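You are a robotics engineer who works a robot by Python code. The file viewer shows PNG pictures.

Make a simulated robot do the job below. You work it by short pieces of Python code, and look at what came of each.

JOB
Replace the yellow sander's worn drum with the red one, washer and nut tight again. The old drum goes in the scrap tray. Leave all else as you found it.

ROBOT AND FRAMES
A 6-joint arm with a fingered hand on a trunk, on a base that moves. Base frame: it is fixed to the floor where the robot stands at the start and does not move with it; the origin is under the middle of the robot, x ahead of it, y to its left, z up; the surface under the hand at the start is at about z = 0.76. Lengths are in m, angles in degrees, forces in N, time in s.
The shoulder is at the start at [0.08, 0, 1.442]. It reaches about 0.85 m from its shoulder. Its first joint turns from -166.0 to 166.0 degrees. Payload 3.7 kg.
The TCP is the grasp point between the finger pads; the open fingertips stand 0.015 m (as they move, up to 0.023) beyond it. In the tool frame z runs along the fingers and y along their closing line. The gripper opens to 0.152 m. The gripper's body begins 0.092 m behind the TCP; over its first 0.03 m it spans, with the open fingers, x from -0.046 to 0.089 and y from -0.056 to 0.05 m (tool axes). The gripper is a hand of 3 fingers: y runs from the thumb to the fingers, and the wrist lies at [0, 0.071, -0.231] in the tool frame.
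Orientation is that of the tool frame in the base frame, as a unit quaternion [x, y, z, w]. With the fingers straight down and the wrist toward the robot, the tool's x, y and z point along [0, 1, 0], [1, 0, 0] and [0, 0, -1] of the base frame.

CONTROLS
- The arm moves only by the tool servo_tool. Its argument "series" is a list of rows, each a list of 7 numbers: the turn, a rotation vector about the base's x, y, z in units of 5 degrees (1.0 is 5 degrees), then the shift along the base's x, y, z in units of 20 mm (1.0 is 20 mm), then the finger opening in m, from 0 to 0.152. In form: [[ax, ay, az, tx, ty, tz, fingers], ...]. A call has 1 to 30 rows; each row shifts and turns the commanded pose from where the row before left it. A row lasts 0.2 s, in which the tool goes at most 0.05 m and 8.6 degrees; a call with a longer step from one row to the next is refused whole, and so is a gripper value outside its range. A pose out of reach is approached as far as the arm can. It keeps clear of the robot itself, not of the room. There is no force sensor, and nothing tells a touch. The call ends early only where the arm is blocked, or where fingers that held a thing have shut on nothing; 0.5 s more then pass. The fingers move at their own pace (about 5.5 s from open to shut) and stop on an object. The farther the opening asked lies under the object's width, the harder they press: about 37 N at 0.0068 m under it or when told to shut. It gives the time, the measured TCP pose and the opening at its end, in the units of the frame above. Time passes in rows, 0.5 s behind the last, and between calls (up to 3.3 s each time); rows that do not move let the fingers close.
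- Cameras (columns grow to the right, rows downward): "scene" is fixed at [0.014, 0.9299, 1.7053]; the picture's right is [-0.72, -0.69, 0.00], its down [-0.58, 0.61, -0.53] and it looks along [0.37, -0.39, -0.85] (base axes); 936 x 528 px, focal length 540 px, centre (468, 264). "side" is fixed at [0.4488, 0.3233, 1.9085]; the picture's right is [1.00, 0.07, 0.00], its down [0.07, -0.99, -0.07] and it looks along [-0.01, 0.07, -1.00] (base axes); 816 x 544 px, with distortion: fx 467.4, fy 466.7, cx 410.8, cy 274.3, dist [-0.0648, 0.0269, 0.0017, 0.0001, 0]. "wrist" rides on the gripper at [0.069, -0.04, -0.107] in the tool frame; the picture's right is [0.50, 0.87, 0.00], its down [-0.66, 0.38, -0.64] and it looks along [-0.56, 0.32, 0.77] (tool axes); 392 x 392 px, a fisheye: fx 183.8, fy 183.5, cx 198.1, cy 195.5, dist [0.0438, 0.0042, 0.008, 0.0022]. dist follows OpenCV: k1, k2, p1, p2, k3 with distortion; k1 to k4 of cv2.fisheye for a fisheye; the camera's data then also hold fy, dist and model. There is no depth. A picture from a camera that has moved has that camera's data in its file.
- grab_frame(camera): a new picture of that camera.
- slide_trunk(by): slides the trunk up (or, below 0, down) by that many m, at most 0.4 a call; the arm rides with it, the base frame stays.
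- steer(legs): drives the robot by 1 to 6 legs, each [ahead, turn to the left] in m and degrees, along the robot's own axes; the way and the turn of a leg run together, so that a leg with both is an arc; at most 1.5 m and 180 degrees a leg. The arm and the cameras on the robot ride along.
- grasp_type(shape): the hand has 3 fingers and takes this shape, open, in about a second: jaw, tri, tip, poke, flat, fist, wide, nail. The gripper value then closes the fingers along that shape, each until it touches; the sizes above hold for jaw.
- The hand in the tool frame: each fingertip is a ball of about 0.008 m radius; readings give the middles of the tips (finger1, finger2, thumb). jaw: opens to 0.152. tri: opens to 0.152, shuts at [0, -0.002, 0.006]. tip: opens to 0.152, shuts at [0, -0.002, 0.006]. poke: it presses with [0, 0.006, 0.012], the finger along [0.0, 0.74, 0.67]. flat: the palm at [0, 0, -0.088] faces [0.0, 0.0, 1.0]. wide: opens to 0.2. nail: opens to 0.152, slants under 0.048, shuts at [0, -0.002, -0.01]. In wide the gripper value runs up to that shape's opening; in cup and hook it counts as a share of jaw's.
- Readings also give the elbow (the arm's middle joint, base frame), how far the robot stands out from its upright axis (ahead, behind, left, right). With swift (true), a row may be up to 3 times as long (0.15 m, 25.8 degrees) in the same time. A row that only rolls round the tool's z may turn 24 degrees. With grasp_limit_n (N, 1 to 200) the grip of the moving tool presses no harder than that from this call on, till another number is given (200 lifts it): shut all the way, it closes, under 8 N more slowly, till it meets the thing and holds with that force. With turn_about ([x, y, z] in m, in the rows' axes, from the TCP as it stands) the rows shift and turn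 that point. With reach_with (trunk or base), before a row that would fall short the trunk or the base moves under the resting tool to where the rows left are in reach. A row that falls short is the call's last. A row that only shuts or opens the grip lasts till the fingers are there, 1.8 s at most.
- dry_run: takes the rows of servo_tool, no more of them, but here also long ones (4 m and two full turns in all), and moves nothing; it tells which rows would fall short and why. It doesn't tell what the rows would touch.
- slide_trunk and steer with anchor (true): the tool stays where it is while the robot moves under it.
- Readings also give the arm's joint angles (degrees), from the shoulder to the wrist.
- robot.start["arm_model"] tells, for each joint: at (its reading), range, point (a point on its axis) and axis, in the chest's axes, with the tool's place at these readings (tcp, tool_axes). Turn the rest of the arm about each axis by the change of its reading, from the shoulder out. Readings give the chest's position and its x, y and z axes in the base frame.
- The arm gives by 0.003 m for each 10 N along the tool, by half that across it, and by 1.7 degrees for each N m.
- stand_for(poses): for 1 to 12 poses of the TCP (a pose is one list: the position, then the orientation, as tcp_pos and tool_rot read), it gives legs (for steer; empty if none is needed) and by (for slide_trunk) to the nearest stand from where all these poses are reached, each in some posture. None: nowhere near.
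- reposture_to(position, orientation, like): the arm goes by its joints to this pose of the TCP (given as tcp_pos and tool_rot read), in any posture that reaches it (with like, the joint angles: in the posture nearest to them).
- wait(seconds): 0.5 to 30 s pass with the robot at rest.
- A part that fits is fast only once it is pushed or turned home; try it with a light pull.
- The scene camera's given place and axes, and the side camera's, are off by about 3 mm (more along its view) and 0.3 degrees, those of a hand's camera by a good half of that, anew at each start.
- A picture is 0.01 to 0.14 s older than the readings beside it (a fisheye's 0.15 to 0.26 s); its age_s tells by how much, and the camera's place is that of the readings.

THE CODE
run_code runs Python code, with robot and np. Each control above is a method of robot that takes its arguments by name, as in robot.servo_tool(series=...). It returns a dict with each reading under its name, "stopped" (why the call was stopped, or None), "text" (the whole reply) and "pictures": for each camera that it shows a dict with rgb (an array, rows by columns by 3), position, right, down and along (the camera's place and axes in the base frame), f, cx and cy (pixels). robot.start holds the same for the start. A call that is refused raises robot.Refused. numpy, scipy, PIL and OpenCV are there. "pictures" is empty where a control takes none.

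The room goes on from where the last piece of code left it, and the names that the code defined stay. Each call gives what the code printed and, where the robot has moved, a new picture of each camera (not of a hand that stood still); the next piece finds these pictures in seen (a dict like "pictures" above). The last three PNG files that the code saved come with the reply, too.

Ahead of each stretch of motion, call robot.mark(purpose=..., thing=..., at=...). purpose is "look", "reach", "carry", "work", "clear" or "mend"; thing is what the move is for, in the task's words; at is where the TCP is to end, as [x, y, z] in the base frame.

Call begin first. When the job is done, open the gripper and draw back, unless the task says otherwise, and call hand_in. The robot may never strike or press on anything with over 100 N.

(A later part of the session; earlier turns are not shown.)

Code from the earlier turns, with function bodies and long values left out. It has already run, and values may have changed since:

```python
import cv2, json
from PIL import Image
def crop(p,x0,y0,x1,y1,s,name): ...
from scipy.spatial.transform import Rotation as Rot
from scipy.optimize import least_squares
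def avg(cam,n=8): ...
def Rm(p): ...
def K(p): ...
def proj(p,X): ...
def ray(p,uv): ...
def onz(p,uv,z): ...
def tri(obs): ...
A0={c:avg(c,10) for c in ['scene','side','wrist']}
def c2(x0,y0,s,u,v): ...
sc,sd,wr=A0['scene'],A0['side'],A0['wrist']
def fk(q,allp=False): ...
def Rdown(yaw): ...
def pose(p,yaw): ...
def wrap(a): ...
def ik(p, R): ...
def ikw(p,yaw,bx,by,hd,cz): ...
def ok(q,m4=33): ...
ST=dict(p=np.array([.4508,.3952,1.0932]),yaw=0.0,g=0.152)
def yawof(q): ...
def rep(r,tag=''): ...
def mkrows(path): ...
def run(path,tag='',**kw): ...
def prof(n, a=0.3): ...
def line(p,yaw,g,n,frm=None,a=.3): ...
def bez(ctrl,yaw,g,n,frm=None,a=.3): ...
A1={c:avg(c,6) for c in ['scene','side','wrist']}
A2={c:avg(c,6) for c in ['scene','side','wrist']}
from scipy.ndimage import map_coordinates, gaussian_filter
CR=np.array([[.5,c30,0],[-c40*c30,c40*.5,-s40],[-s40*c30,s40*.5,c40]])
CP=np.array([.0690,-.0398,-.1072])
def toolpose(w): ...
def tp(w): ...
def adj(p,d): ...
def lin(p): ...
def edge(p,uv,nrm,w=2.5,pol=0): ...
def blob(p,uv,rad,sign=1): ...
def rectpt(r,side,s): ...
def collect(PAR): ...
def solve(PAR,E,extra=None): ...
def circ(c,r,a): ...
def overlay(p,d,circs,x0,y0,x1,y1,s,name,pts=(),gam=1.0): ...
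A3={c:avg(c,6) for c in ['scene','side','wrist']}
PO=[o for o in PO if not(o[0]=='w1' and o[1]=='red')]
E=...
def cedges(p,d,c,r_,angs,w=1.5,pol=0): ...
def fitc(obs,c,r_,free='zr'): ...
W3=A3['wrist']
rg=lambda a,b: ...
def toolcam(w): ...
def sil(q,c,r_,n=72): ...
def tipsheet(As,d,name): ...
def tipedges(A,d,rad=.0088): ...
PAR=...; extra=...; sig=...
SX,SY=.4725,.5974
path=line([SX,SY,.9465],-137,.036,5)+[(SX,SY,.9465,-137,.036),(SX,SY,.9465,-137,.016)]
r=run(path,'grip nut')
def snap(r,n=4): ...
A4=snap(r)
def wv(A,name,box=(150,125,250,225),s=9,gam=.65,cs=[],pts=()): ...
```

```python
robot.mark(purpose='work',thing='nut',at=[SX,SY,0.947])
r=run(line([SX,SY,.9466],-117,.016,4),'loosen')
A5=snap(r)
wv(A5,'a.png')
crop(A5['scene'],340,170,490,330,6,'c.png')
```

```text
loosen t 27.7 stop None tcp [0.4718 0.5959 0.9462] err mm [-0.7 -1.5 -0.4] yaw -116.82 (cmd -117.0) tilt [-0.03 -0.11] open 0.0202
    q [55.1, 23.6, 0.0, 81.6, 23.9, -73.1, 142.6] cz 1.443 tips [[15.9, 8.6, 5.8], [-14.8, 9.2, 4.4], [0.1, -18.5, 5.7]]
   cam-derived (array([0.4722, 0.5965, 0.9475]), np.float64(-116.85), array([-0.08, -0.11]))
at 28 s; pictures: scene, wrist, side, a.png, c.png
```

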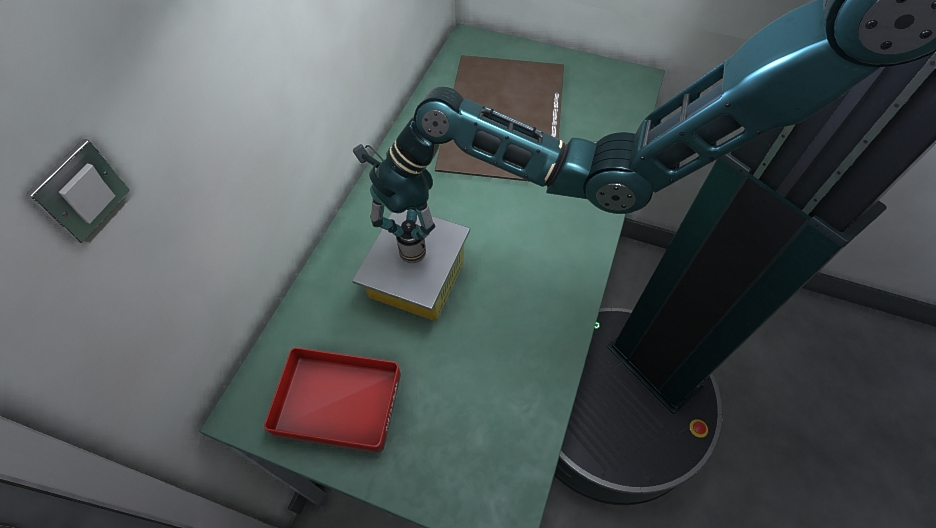

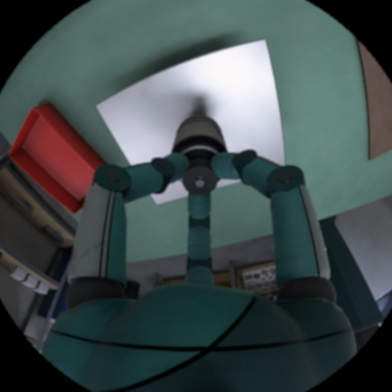

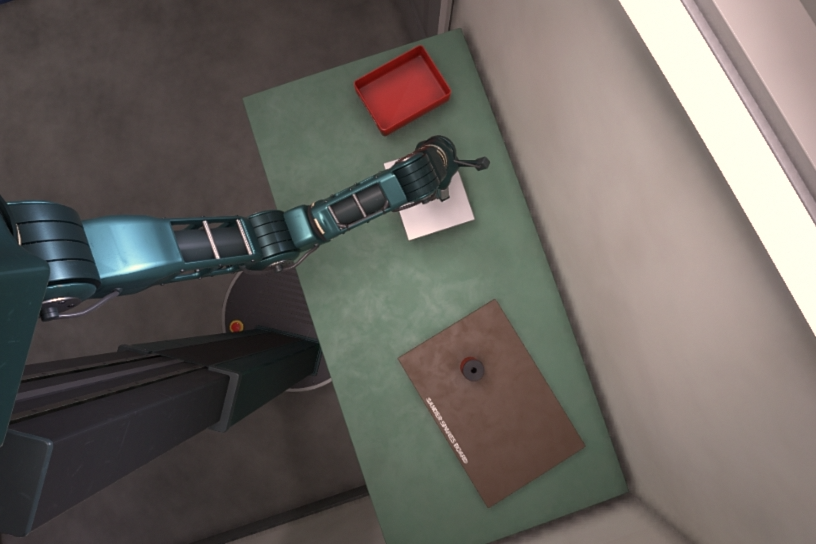

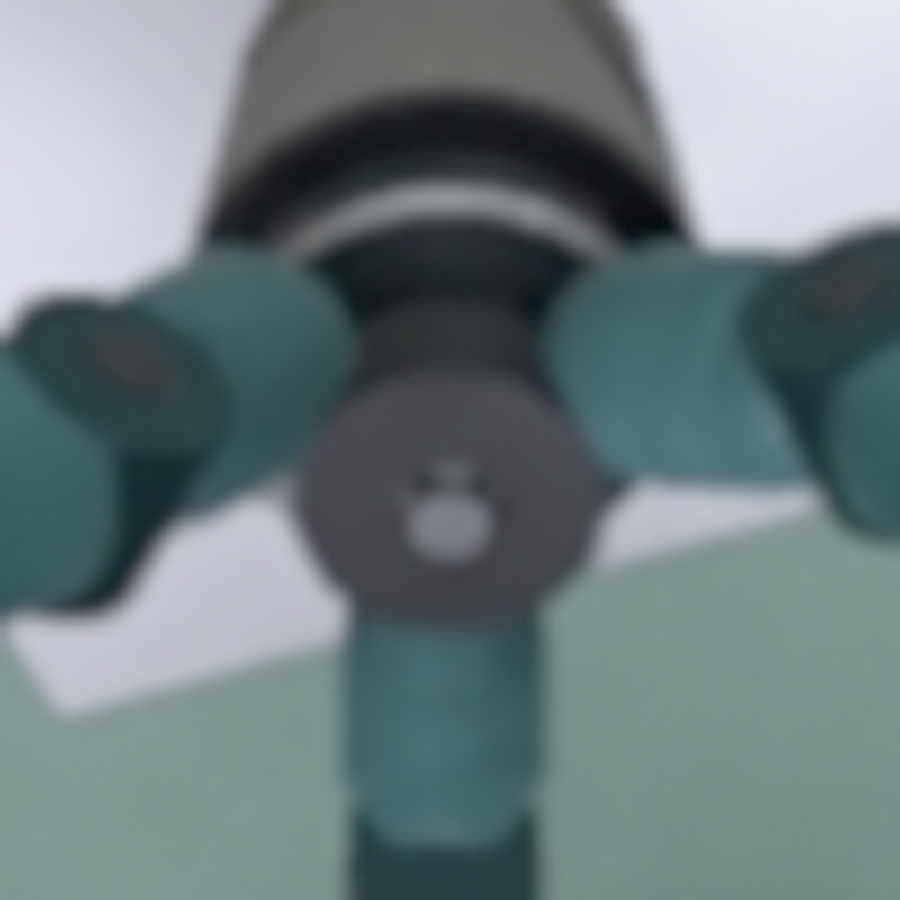

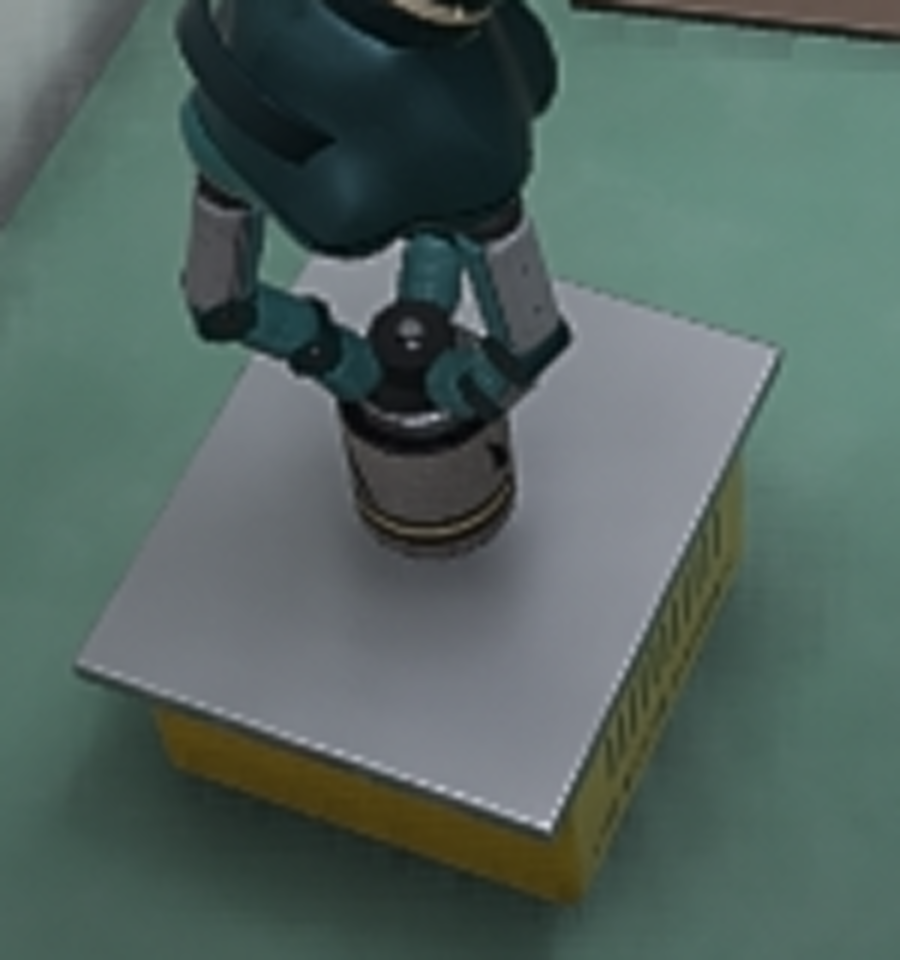

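```python
r=run(line([SX,SY+.0003,.9471],-32,.016,13,a=.2),'stroke1')
A6=snap(r)
wv(A6,'a.png')
def colprof(A,x=199.4,hw=2,y0=125,y1=215):
    im=lin(A['wrist']); ys=np.arange(y0,y1,.1); xs=x+np.arange(-hw,hw+.01,.5); X,Y=np.meshgrid(xs,ys)
    v=np.stack([map_coordinates(im[...,c],[Y,X],order=3).mean(1) for c in range(3)],1); return ys,v
from scipy.signal import find_peaks
def edgesV(A,**kw):
    ys,v=colprof(A,**kw); d=v[14:]-v[:-14]; g=np.linalg.norm(d,axis=1); pk,_=find_peaks(g,height=5,prominence=3)
    return [(round(float(ys[i+7]),1),int(d[i].mean())) for i in pk]
for A in (A4,A5,A6): print(edgesV(A))
crop(A6['scene'],360,170,460,280,8,'c.png')
```

```text
stroke1 t 30.7 stop None tcp [0.4716 0.5966 0.9471] err mm [-0.9 -1.1  0. ] yaw -31.95 (cmd -32.0) tilt [-0.04 -0.16] open 0.021
    q [57.0, 44.6, 0.0, 43.1, 34.3, -109.1, 61.5] cz 1.4414 tips [[16.2, 9.1, 5.7], [-14.8, 9.2, 4.4], [0.1, -16.3, 5.7]]
   cam-derived (array([0.4714, 0.5969, 0.9474]), np.float64(-32.14), array([-0.02, -0.23]))
[(134.3, -23), (144.7, 44), (147.9, -45), (158.0, 4), (165.4, 14), (175.4, 5), (179.2, 51), (186.3, -48), (194.9, 1)]
[(134.7, -27), (145.0, 52), (148.3, -49), (158.2, 6), (166.1, 8), (175.8, 9), (177.6, -5), (179.8, 26), (186.4, -26), (194.6, 9)]
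[(134.8, -18), (145.7, 32), (148.9, -30), (154.3, -4), (159.4, 4), (176.7, 9), (178.9, -3), (180.9, 7), (187.1, -11), (195.5, 12), (205.6, 3)]
at 31 s; pictures: scene, wrist, side, a.png, c.png
```

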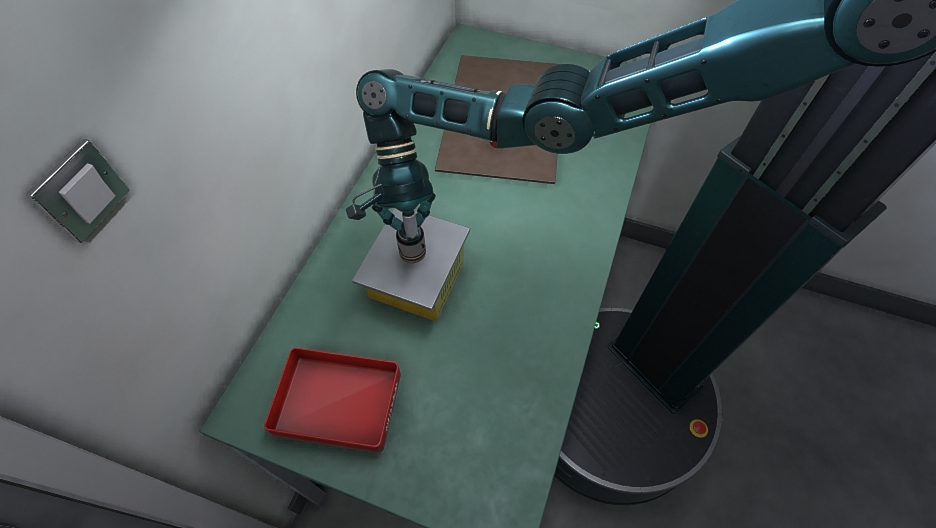

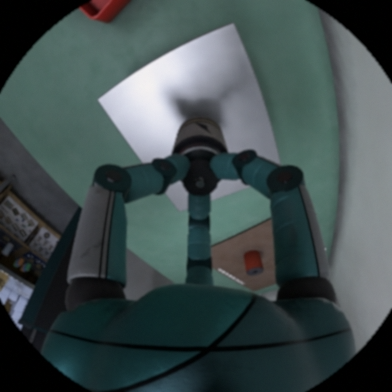

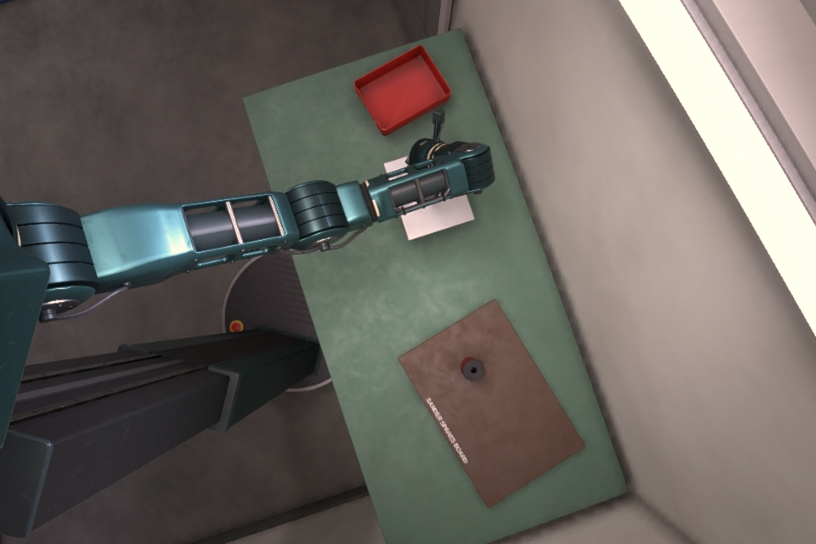

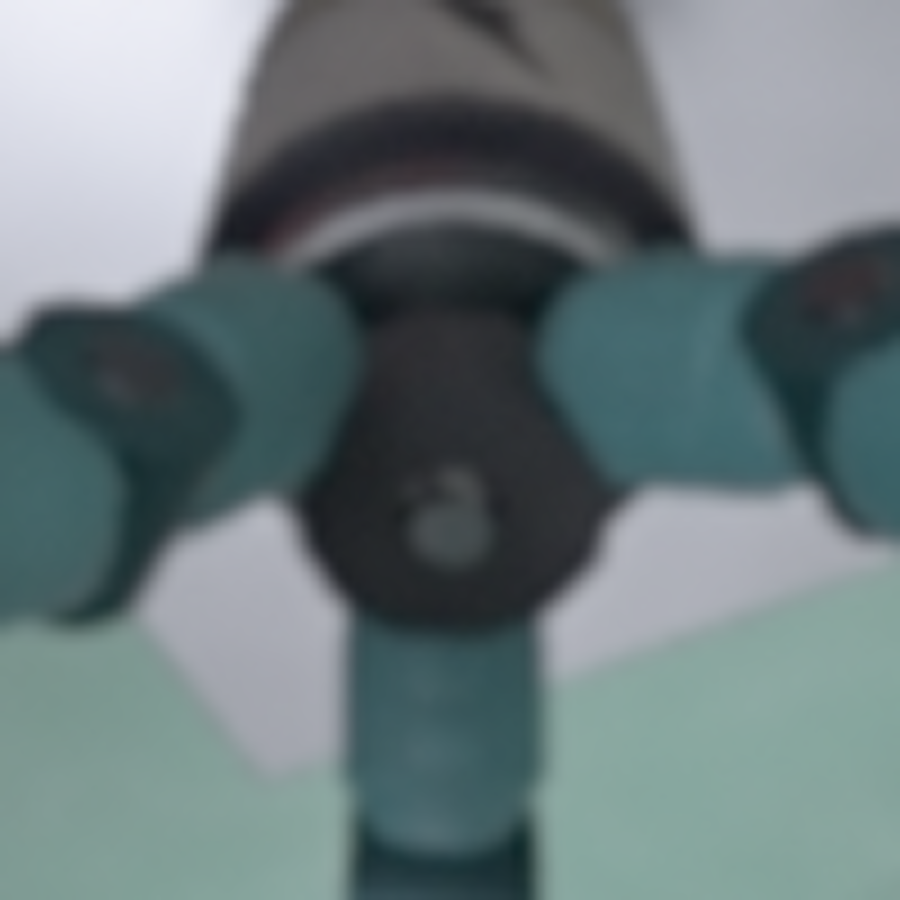

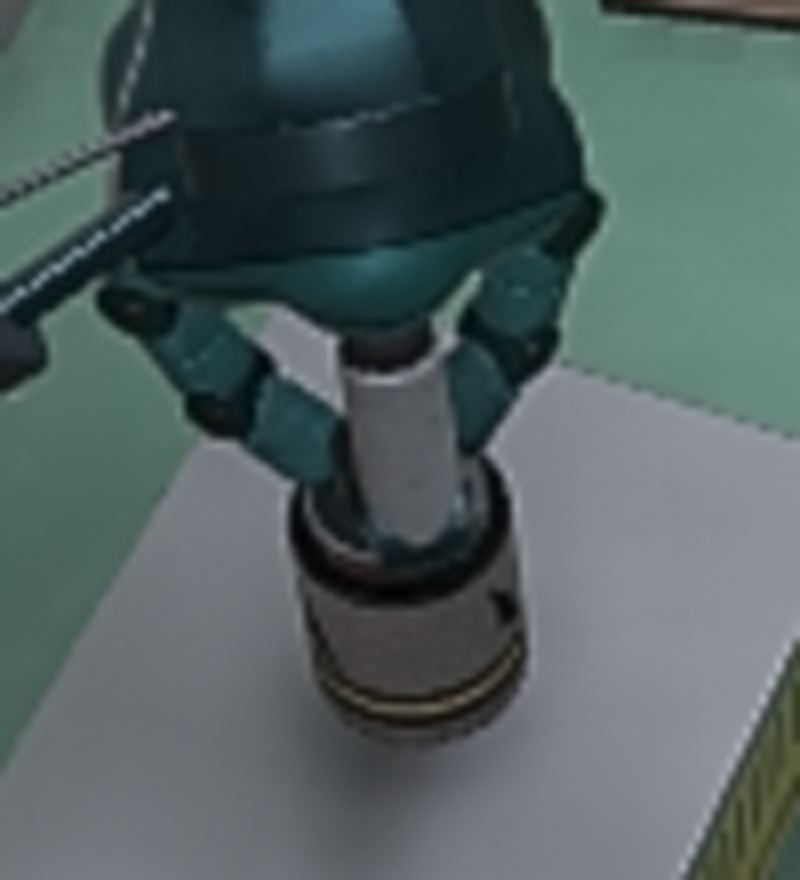

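```python
def here(g=None,yaw=None,z=None):
    p=ST['p']; return (p[0],p[1],p[2] if z is None else z,ST['yaw'] if yaw is None else yaw,ST['g'] if g is None else g)
def roll(frm,yaw,g,n,to=None,a=.25):
    # pure rolls in the fast rows; any small shift rides on the slow first and last rows
    f=np.array(frm[:3],float); e=f if to is None else np.array(to,float); out=[]
    for i,s in enumerate(prof(n,a)):
        p=e if i==n-1 else (f+e)/2
        out.append((*p,frm[3]+(yaw-frm[3])*s,g))
    return out
SX,SY=.4725,.5977
path=[here(.035)]; path+=roll(path[-1],-138,.035,9,to=[SX,SY,.949]); 
r=run(path,'back')
A7=snap(r); print(edgesV(A7))
wv(A7,'a.png')
crop(A7['scene'],360,170,460,280,8,'c.png')
```

```text
back t 34.1 stop None tcp [0.4744 0.5978 0.9476] err mm [ 1.9  0.1 -1.4] yaw -137.90 (cmd -138.0) tilt [-0.06  0.15] open 0.037
    q [52.1, 21.8, 0.0, 84.7, 9.3, -67.5, 166.4] cz 1.4425 tips [[22.2, 13.2, 5.7], [-22.0, 13.0, 6.7], [-0.2, -26.0, 6.0]]
   cam-derived (array([0.4728, 0.5965, 0.9493]), np.float64(-137.79), array([-0.15,  0.1 ]))
[(134.7, -26), (145.1, 46), (148.3, -42), (159.2, -4), (166.1, 11), (176.8, -4), (179.5, 50), (186.1, -41), (194.8, -9)]
at 34 s; pictures: scene, wrist, side, a.png, c.png
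```

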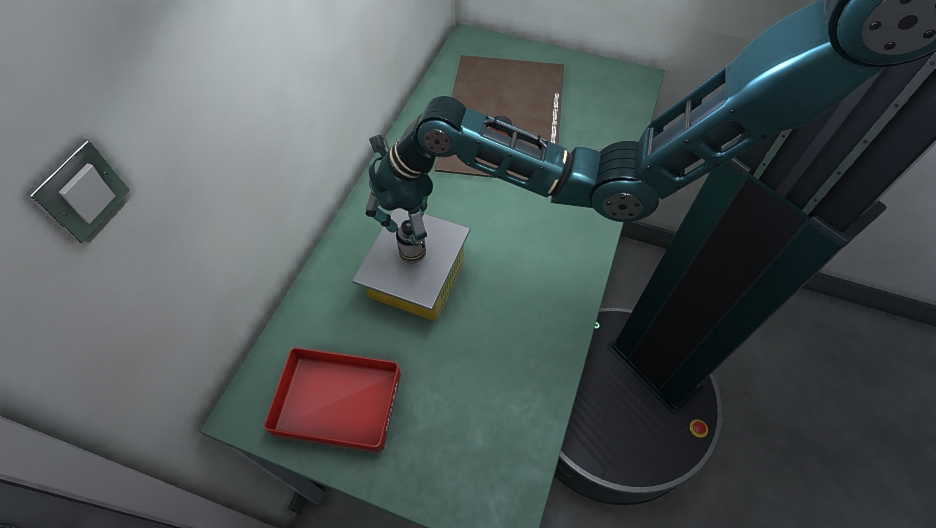

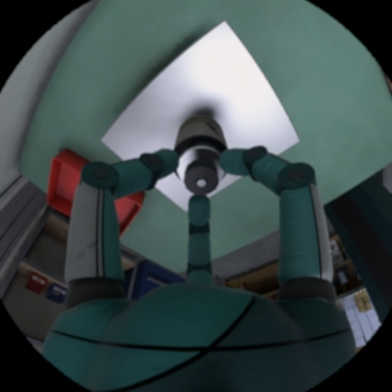

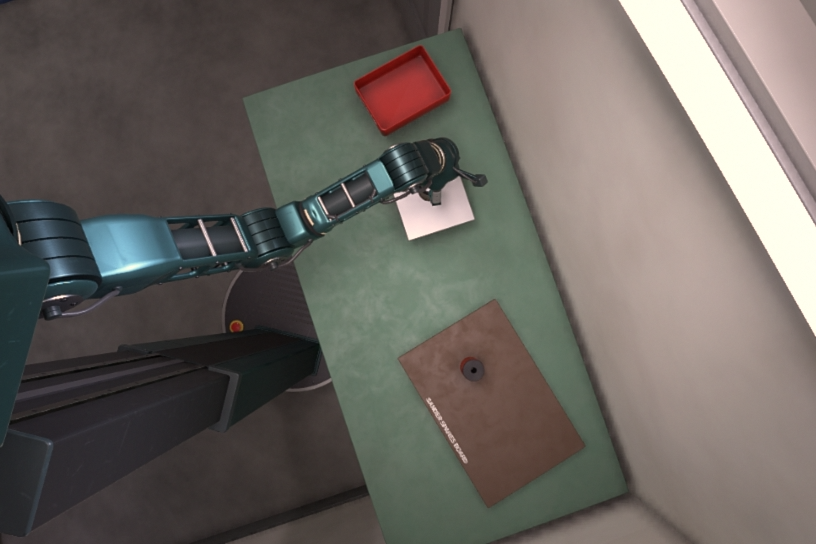

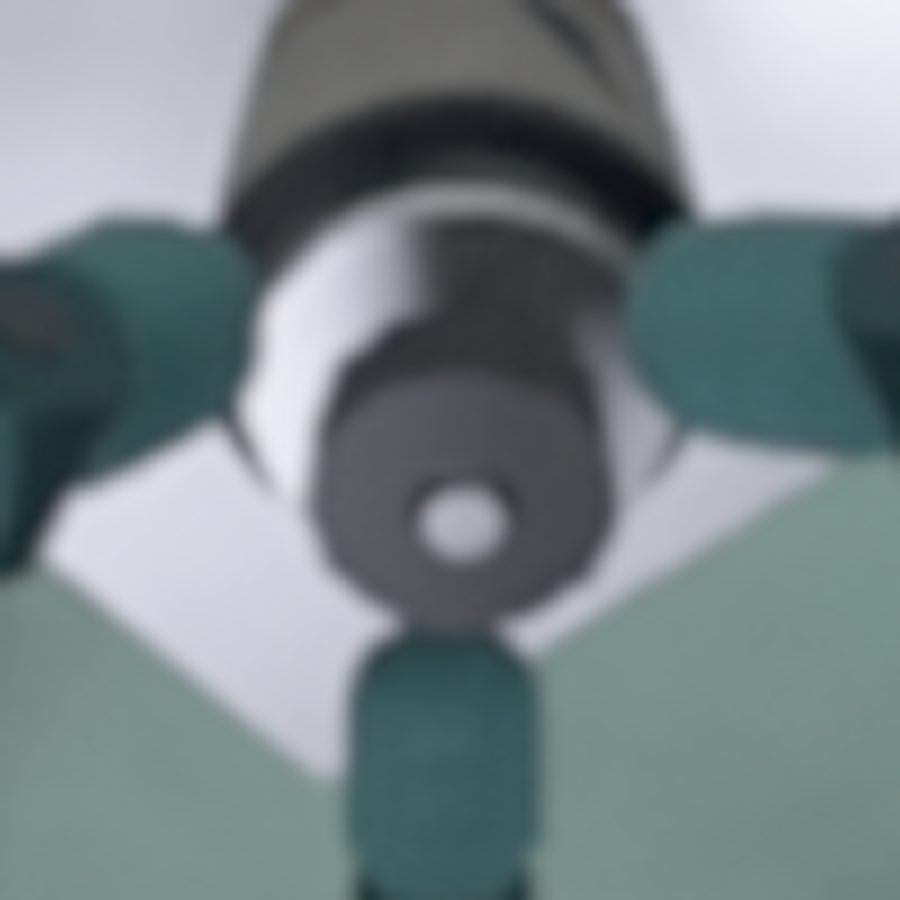

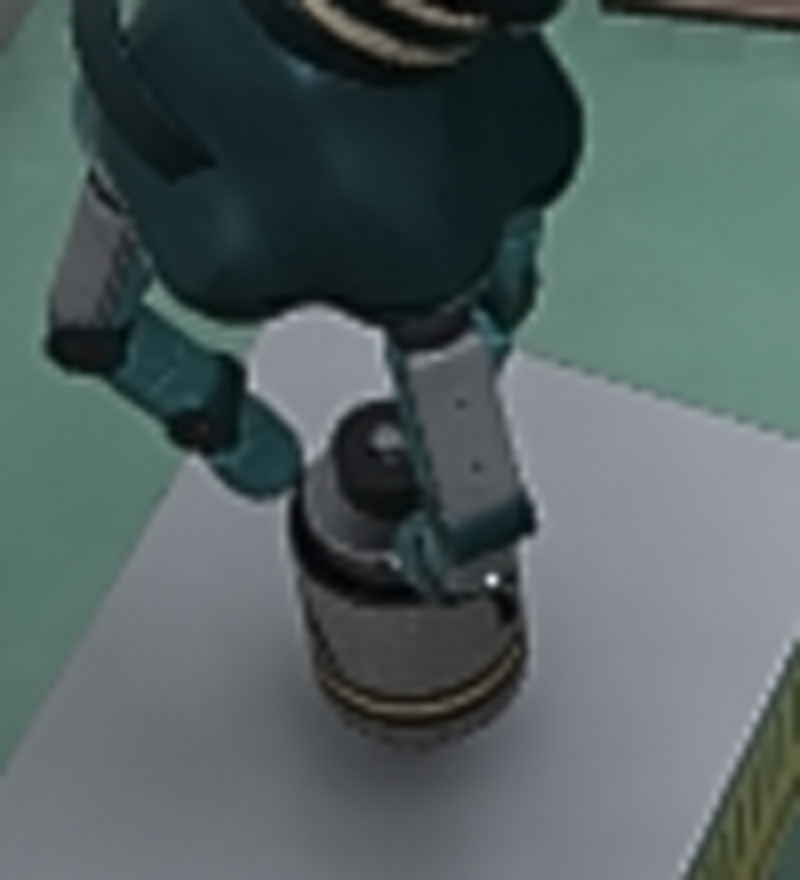

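```python
SX,SY=.4718,.5972
def unscrew(zg,tag,first=False,lift=.0025,g=.018):
    if first: path=[(SX,SY,zg,-138,.030)]
    else:
        path=[here(.034)]; path+=roll(path[-1],-138,.034,9,to=[SX,SY,zg])
    path+=[(SX,SY,zg,-138,g)]
    path+=line([SX,SY,zg+lift],-30,g,15,frm=path[-1],a=.14)
    r=run(path,tag); A=snap(r); print(edgesV(A)); return A
U=[A6]
U.append(unscrew(.949,'stroke2',first=True))
Image.fromarray(np.hstack([wv(A,None,box=(165,125,235,210),s=8,gam=.5) for A in U[-2:]])).save('a.png')
```

```text
stroke2 t 38.2 stop None tcp [0.4723 0.5959 0.9482] err mm [ 0.5 -1.3 -3.3] yaw -30.00 (cmd -30.0) tilt [-0.2  -0.11] open 0.0308
    q [56.9, 44.8, 0.0, 43.1, 33.7, -110.4, 60.0] cz 1.4418 tips [[16.1, 9.1, 3.3], [-14.8, 8.8, 3.4], [-0.1, -16.6, 2.7]]
   cam-derived (array([0.4719, 0.5948, 0.949 ]), np.float64(-30.06), array([-0.04, -0.19]))
[(134.4, -24), (145.1, 35), (148.2, -31), (154.5, -3), (158.6, 3), (176.1, 7), (179.8, 5), (186.2, -11), (192.3, 12)]
at 38 s; pictures: scene, wrist, side, a.png
```

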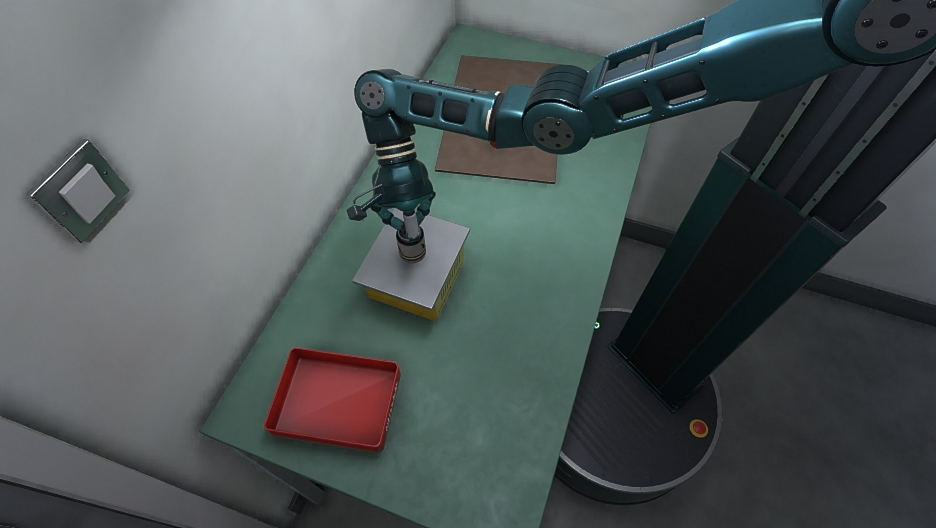

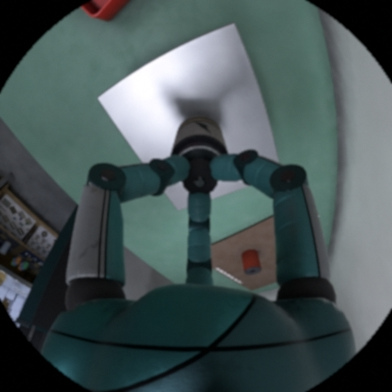

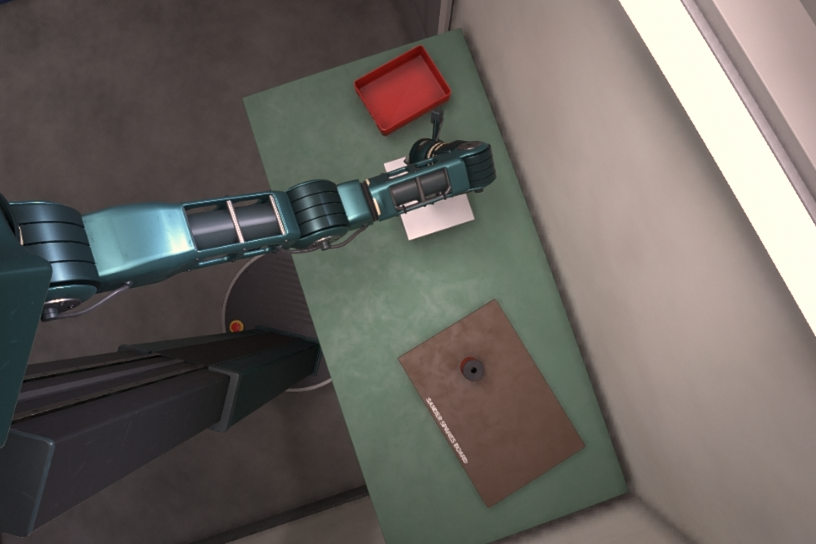

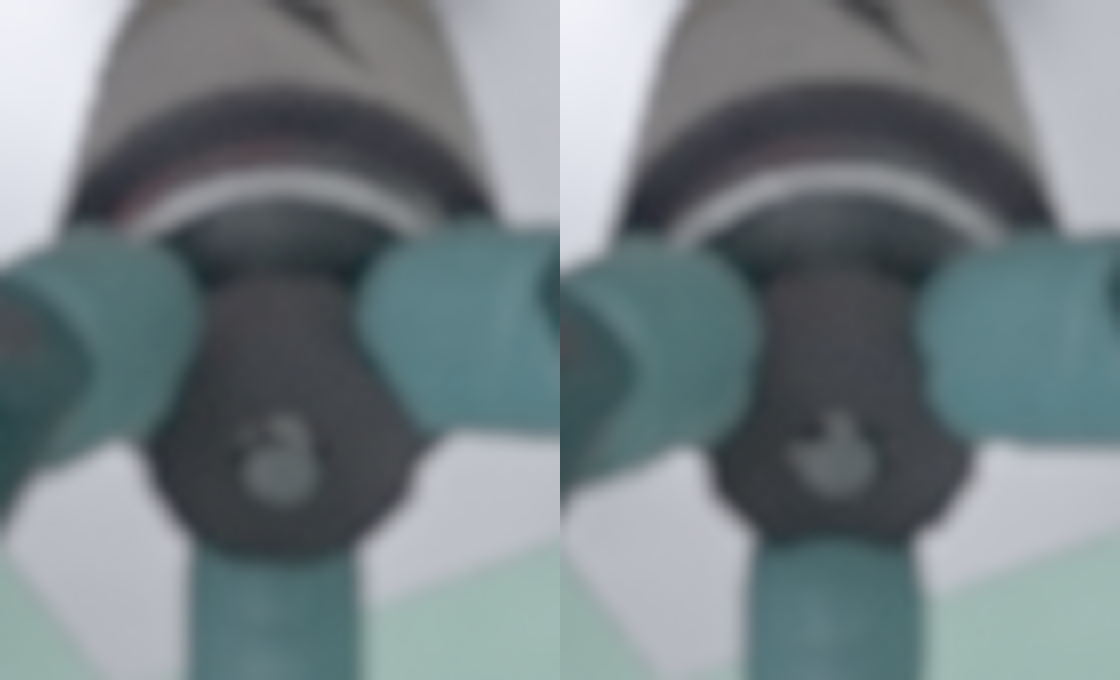

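```python
def meanpose(A):
    p,R=toolpose(A['wrist']); R2=Rot.from_quat(A['r']['tool_rot'])
    return (p+np.array(A['r']['tcp_pos']))/2, Rot.concatenate([Rot.from_matrix(R),R2]).mean(weights=[2,1]).as_matrix()
def camat(w,p,R,d):
    q=dict(w); q['position']=p+R@CP; q['right'],q['down'],q['along']=CR@R.T; return adj(q,d)
def prep(p): lin(p); edge(p,np.array([50.,50]),np.array([1.,0]))
def plate_edges(p,q,PL,w=2.5):
    E=[]
    for sd_ in range(4):
        s=np.linspace(-.94,.94,30); X=rectpt(PL,sd_,s); u=proj(q,X); t=proj(q,rectpt(PL,sd_,s+.01))-u
        out=X[15]+X[14]-2*PL[:3]; out/=np.linalg.norm(out)
        n=np.c_[t[:,1],-t[:,0]]; n/=np.linalg.norm(n,axis=1,keepdims=True); n*=np.sign(((proj(q,X+out*.001)-u)*n).sum(1))[:,None]
        o=[]
        for i in range(len(s)):
            if p.get('model')=='fisheye' and np.hypot(*(u[i]-196))>205: continue
            e=edge(p,u[i],n[i],w,-1)
            if e is None: continue
            a=np.round(e+3*n[i]).astype(int); b=np.round(e-3*n[i]).astype(int)
            try: ca=p['lin'][a[1],a[0]]; cb=p['lin'][b[1],b[0]]
            except: continue
            if not(ca[1]>ca[2]+3 and ca[1]>ca[0]+5 and ca[0]>.6*ca[1] and cb[0]>.9*cb[1]): continue
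            o.append((s[i],*e,*n[i]))
        if len(o)>2: E.append((sd_,np.array(o)))
    return E
def BA(As,G):
    obs=[]
    for A in As:
        prep(A['wrist']); p,R=meanpose(A); q=camat(A['wrist'],p,R,G['wrist']); PL=G['plate']
        pe=plate_edges(A['wrist'],q,PL,3)
        _,de=cedges(q,np.zeros(6),(PL[0],PL[1],G['drum'][0]),G['drum'][1],rg(-48,48),w=2.5,pol=1)
        u=proj(q,[PL[0],PL[1],G['tipz'][0]])[0]; tb=blob(A['wrist'],u,max(3.5,.0065*183/np.linalg.norm(q['position']-[PL[0],PL[1],.95])))
        obs.append((p,R,pe,de,tb))
    fx=[(c,p,plate_edges(p,adj(p,G[c]),G['plate']),[b for k,n,b in PO if k==kk and n=='tip'][0],[b for k,n,b in PO if k==kk and n=='red'][0]) for c,p,kk in (('scene',sc,'sc'),('side',sd,'sd'))]
    reds={0:[b for k,n,b in PO if k=='w0' and n=='red'][0],2:[b for k,n,b in PO if k=='w2' and n=='red'][0]}
    keys=list(G); sz=[len(G[k]) for k in keys]; x0=np.concatenate([G[k] for k in keys]+[np.zeros(6*len(As))])
    def un(x): s=np.split(x,np.cumsum(sz)); return dict(zip(keys,s[:-1])),s[-1].reshape(-1,6)
    def f(x):
        Q,D=un(x); PL=Q['plate']; res=[]; tip=[PL[0],PL[1],Q['tipz'][0]]
        for i,(A,(p,R,pe,de,tb),d) in enumerate(zip(As,obs,D)):
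            q=camat(A['wrist'],p+d[:3],Rot.from_rotvec(d[3:]).as_matrix()@R,Q['wrist'])
            res.append(d/np.array([.0005]*3+[.0012]*3))
            for s_,o in pe: res.append((((proj(q,rectpt(PL,s_,o[:,0]))-o[:,1:3])*o[:,3:5]).sum(1)+Q['bias'][0])/.35)
            if len(de): res.append((np.linalg.norm(onz(q,de,Q['drum'][0])[:,:2]-PL[:2],axis=1)-Q['drum'][1])/.0004)
            res.append((proj(q,tip)[0]-tb)/.4)
            if i in reds: res.append((proj(q,Q['red'])[0]-reds[i])/.25)
        for c,p,pe,tb,rb in fx:
            q=adj(p,Q[c])
            for s_,o in pe: res.append(((proj(q,rectpt(PL,s_,o[:,0]))-o[:,1:3])*o[:,3:5]).sum(1)/.7)
            res+= [(proj(q,tip)[0]-tb)/.25,(proj(q,Q['red'])[0]-rb)/.2]
        for c,m in (('scene',1),('side',1),('wrist',.6)): res.append(Q[c]/(m*np.array([.003,.003,.005,.0052,.0052,.0052])))
        res.append([(CR.T@Q['wrist'][:3])[2]/.0005,(Q['drum'][1]-.025)/.0003])
        return np.concatenate(res)
    s=least_squares(f,x0,loss='cauchy',f_scale=2.,x_scale=1e-3,max_nfev=25)
    Q,D=un(s.x)
    for A,(p,R,*_),d in zip(As,obs,D):
        A['pose']=(p+d[:3],Rot.from_rotvec(d[3:]).as_matrix()@R)
        print('pose',A['pose'][0].round(4),'corr',(d[:3]*1e3).round(1),'tilt',np.degrees(A['pose'][1][:2,2]).round(2),'minus cmd',((A['pose'][0]-A['st']['p'])*1e3).round(1) if 'st' in A else '')
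    for k in Q: print(k,Q[k].round(4))
    return Q
G=dict(scene=PAR['scene'].copy(),side=PAR['side'].copy(),wrist=PAR['wrist'].copy(),plate=PAR['plate'].copy(),drum=np.array([.920,.025]),tipz=np.array([.9494]),red=PAR['red'].copy(),bias=np.zeros(1))
G=BA([A0,A1,A2,A3,A4,A5,A6,A7,U[-1]],G)
crop(U[-1]['scene'],360,170,460,280,8,'c.png')
Image.fromarray(np.vstack([wv(A,None,box=(70,130,330,260),s=4,gam=.6) for A in U[-2:]])).save('a.png')
print(U[-1]['r']['text'])
```

```text
pose [0.4507 0.3959 1.0918] corr [-0.2  0.3 -1.2] tilt [ 0.02 -0.  ] minus cmd 
pose [0.43   0.5196 1.0397] corr [ 0.5 -0.8  0.1] tilt [ 0.07 -0.23] minus cmd 
pose [0.4314 0.5237 1.0403] corr [ 0.1 -0.3  0.4] tilt [-0.19  0.17] minus cmd 
pose [0.4723 0.5967 0.9757] corr [ 0.1 -0.5 -0.7] tilt [-0.26  0.15] minus cmd 
pose [0.4718 0.5967 0.9475] corr [0.3 0.4 1.3] tilt [-0.17  0.07] minus cmd [-0.7 -0.7  1. ]
pose [0.4718 0.5967 0.9473] corr [-0.2  0.5  0.5] tilt [-0.2 -0.1] minus cmd [-0.7 -0.7  0.7]
pose [0.4714 0.596  0.9472] corr [-0.1 -0.7 -0. ] tilt [-0.06 -0.1 ] minus cmd [-1.1 -1.7  0.1]
pose [0.473  0.5978 0.9486] corr [-0.6  0.7  0.2] tilt [-0.17  0.17] minus cmd [ 0.5  0.1 -0.4]
pose [0.4722 0.5954 0.9479] corr [ 0.1  0.1 -0.7] tilt [-0.05 -0.19] minus cmd [ 0.4 -1.8 -3.6]
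scene [ 0.0002  0.0005 -0.003   0.0012  0.0023  0.006 ]
side [ 0.0001  0.0005  0.0001  0.0014  0.0022 -0.0004]
wrist [-0.0006  0.0012  0.0011 -0.0033  0.0012 -0.0001]
plate [0.4726 0.5963 0.8591 0.3855 0.0789 0.094 ]
drum [0.9219 0.0255]
tipz [0.9492]
red [0.6044 0.1945 0.826 ]
bias [-0.0675]
clock: 38.2
tcp_pos: [0.4723, 0.5959, 0.9482]
tool_rot: [0.866, 0.5, -0.002, 0.0]
opening: 0.0308
shape: jaw
fingertips: [[0.0161, 0.0091, 0.0033], [-0.0148, 0.0088, 0.0034], [-0.0001, -0.0166, 0.0027]]
joint angles: [56.9, 44.8, 0.0, 43.1, 33.7, -110.4, 60.0]
elbow: [0.2991, 0.4529, 1.2258]
joints allow a turn about the tool's z of: [110.0, -20.0]
trunk travel left (down, up): [-0.802, 0.038]
robot x, y, heading: [0.0399, 0.2699, 80.9]
stands out: [0.501, 0.268, 0.304, 0.503]
chest position: [0.044, 0.2666, 1.4418]
chest axes: [[0.1542, 0.988, -0.0005], [-0.988, 0.1542, 0.0013], [0.0014, 0.0003, 1.0]]
at 38 s; pictures: c.png, a.png
```

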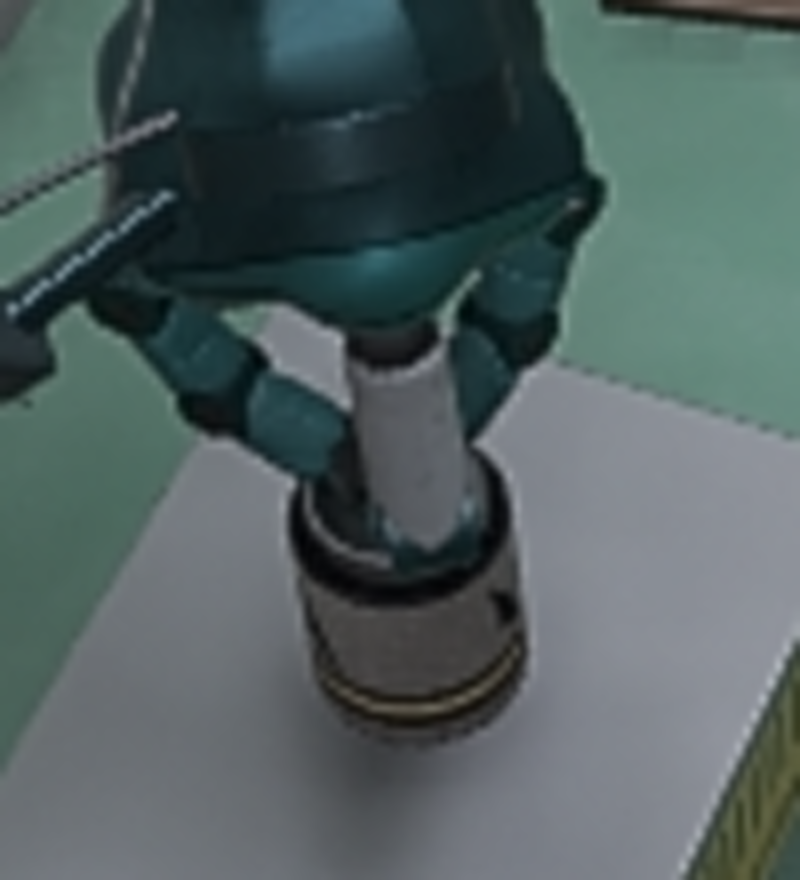

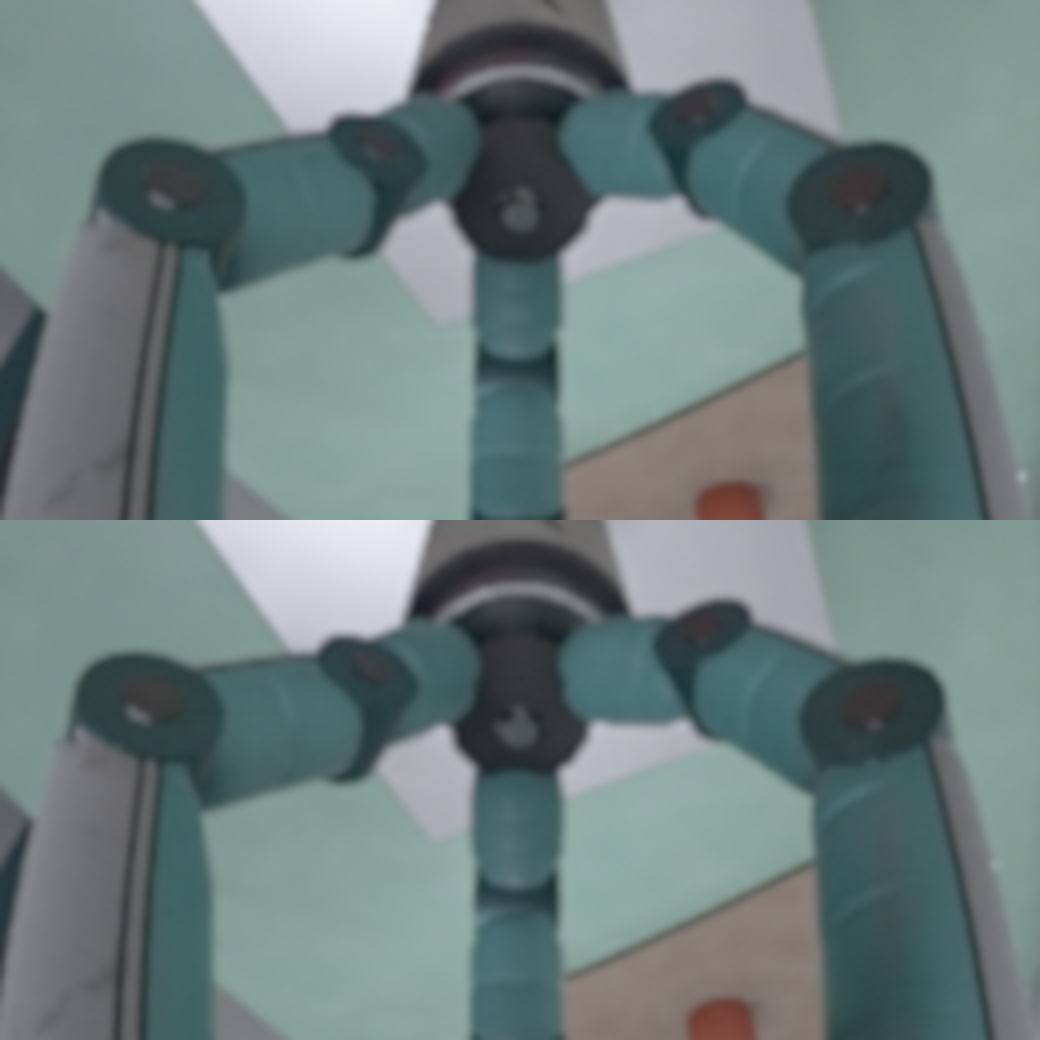

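```python
PAR['wrist']=G['wrist'].copy(); PAR['scene']=G['scene'].copy()
def locate(A,drum=True,quiet=False):
    w=A['wrist']; prep(w); p,R=meanpose(A); PL=G['plate']; d=np.zeros(6)
    for it in range(2):
        q=camat(w,p+d[:3],Rot.from_rotvec(d[3:]).as_matrix()@R,G['wrist']); pe=plate_edges(w,q,PL,3)
        de=cedges(q,np.zeros(6),(PL[0],PL[1],G['drum'][0]),G['drum'][1],rg(-48,48),w=2.5,pol=1)[1] if drum else []
        def f(d):
            q=camat(w,p+d[:3],Rot.from_rotvec(d[3:]).as_matrix()@R,G['wrist']); res=[d/np.array([.0005]*3+[.0012]*3)]
            for s_,o in pe: res.append((((proj(q,rectpt(PL,s_,o[:,0]))-o[:,1:3])*o[:,3:5]).sum(1)+G['bias'][0])/.35)
            if len(de): res.append((np.linalg.norm(onz(q,de,G['drum'][0])[:,:2]-PL[:2],axis=1)-G['drum'][1])/.0004)
            return np.concatenate(res)
        d=least_squares(f,d,loss='cauchy',f_scale=2.,x_scale=1e-3).x
    A['pose']=(p+d[:3],Rot.from_rotvec(d[3:]).as_matrix()@R); A['cam']=camat(w,*A['pose'],G['wrist'])
    if not quiet: print('   pose',A['pose'][0].round(4),'minus cmd',((A['pose'][0]-A['st']['p'])*1e3).round(1),'tilt',np.degrees(A['pose'][1][:2,2]).round(2))
    return A['pose']
PX,PY=G['plate'][:2]
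Z6=np.zeros(6)
def nuttop(A,z=.9475):
    for it in range(2):
        o=[cedges(A['cam'],Z6,(PX,PY,z),.0127,rg(96,150)+rg(-150,-96),w=2,pol=1),cedges(A['cam'],Z6,(PX,PY,z),.0127,rg(-48,48),w=2,pol=-1)]
        v=fitc(o,(PX,PY,z),.0127); z=v[0][2]
    return v
for A in (A3,A7):
    locate(A,quiet=True); print(nuttop(A))
SX,SY=.4724,.5967
def back(zg,tag,yaw=-138,g=.034):
    path=[here(g)]; path+=roll(path[-1],yaw,g,9,to=[SX,SY,zg])
    r=run(path,tag); A=snap(r); locate(A); return A
def turn(yaw,dz,tag,g=.018,lim=12,n=15):
    path=[here(g),here(g)]; path+=line([SX,SY,ST['p'][2]+dz],yaw,g,n,frm=path[-1],a=.14)
    r=run(path,tag,grasp_limit_n=lim); A=snap(r); locate(A); print('  ',edgesV(A)); return A
B=[A7]
B.append(back(.948,'back2')); print(nuttop(B[-1]))
U.append(turn(-30,.002,'stroke3'))
Image.fromarray(np.hstack([wv(A,None,box=(165,125,235,210),s=8,gam=.5) for A in (B[-1],U[-1])])).save('a.png')
```

```text
(array([0.4726, 0.5963, 0.9461, 0.0126]), 0.23, 36)
(array([0.4726, 0.5963, 0.9474, 0.0126]), 0.09, 37)
back2 t 40.7 stop None tcp [0.4724 0.5955 0.9493] err mm [ 0.  -1.2  1.3] yaw -138.16 (cmd -138.0) tilt [-0.07  0.41] open 0.0342
    q [52.2, 21.6, 0.0, 85.1, 9.2, -67.6, 166.7] cz 1.4405 tips [[17.8, 9.7, 3.7], [-16.4, 10.3, 2.4], [0.2, -19.3, 3.7]]
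   cam-derived (array([0.4732, 0.597 , 0.9497]), np.float64(-138.16), array([-0.11,  0.31]))
   pose [0.4726 0.5964 0.9494] minus cmd [ 0.2 -0.3  1.4] tilt [-0.02  0.25]
(array([0.4726, 0.5963, 0.9472, 0.0127]), 0.19, 35)
stroke3 t 44.8 stop None tcp [0.4733 0.5962 0.9494] err mm [ 0.9 -0.5 -0.6] yaw -29.90 (cmd -30.0) tilt [-0.26 -0.02] open 0.0304
    q [57.0, 45.0, 0.0, 42.7, 33.9, -110.3, 59.7] cz 1.4416 tips [[16.4, 8.7, 3.8], [-15.9, 8.6, 3.8], [0.0, -19.0, 4.0]]
   cam-derived (array([0.471 , 0.5962, 0.9494]), np.float64(-30.03), array([-0.17,  0.14]))
   pose [0.4723 0.5958 0.9493] minus cmd [-0.1 -0.9 -0.7] tilt [-0.11 -0.04]
   [(134.0, -19), (144.7, 24), (147.6, -21), (153.4, -4), (158.2, 2), (178.8, 13), (185.2, -12), (192.7, 10)]
at 45 s; pictures: scene, wrist, side, a.png
```

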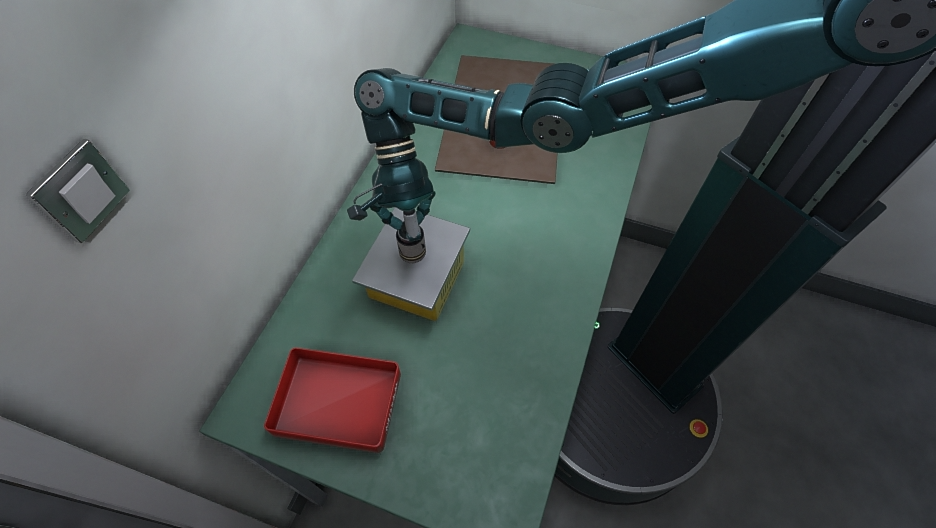

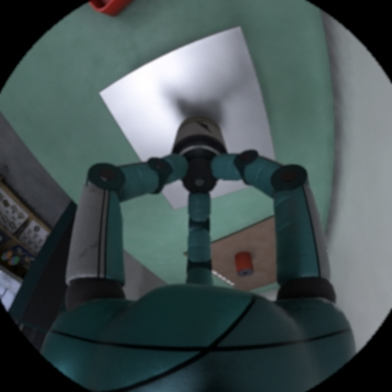

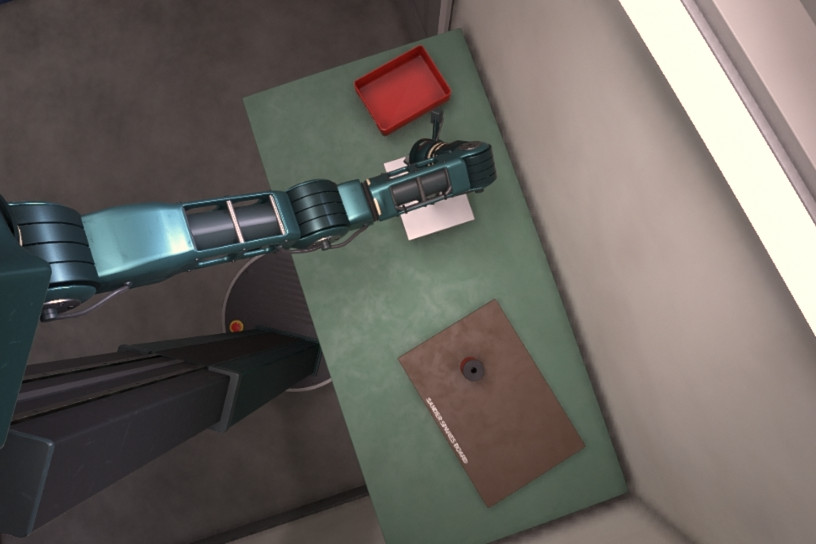

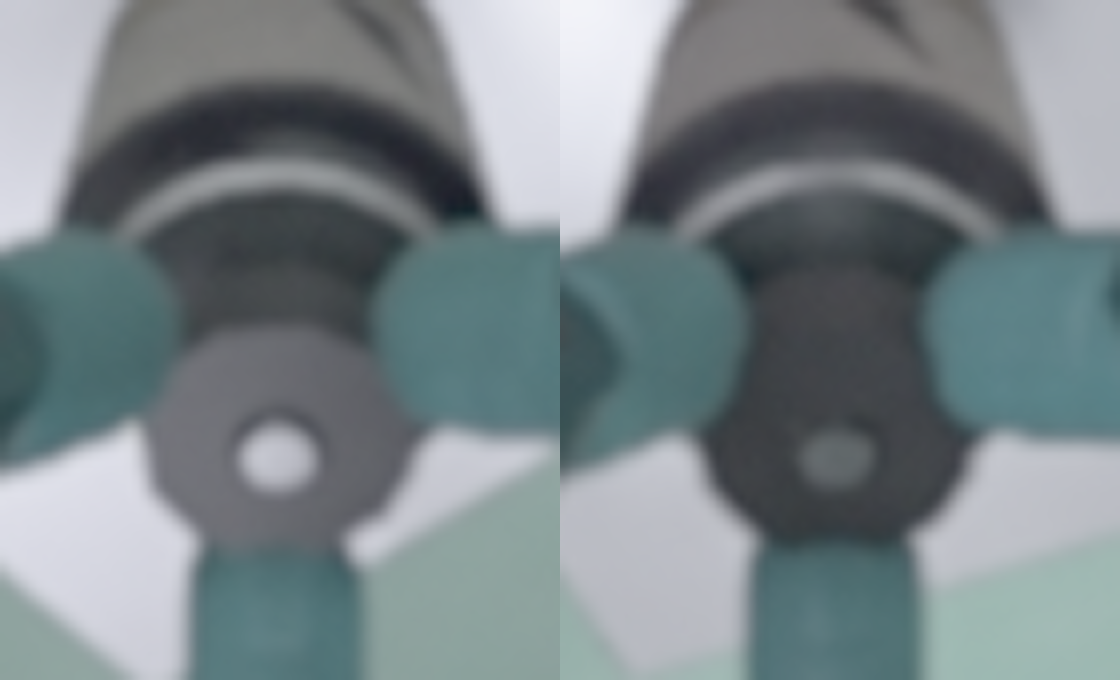

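```python
r=run([here(.044)],'open')
A8=snap(r); locate(A8); print(nuttop(A8))
Image.fromarray(np.vstack([wv(A,None,box=(70,130,330,260),s=4,gam=.6) for A in (A3,A8)])).save('a.png')
wv(A8,'b.png',box=(165,125,235,210),s=11,gam=.5)
```

```text
open t 46.1 stop None tcp [0.471  0.5975 0.9499] err mm [-1.4  0.8 -0.1] yaw -30.15 (cmd -30.0) tilt [-0.21  0.14] open 0.0448
    q [56.9, 44.9, 0.0, 43.0, 34.0, -110.3, 60.1] cz 1.4426 tips [[25.5, 15.2, 5.9], [-25.5, 15.1, 5.8], [0.9, -30.4, 5.8]]
   cam-derived (array([0.4719, 0.5954, 0.95  ]), np.float64(-30.24), array([-0.08,  0.06]))
   pose [0.4714 0.5969 0.9501] minus cmd [-1.   0.2  0.1] tilt [-0.06  0.  ]
(array([0.4726, 0.5963, 0.9481, 0.0125]), 0.07, 20)
at 46 s; pictures: scene, wrist, side, a.png, b.png
```

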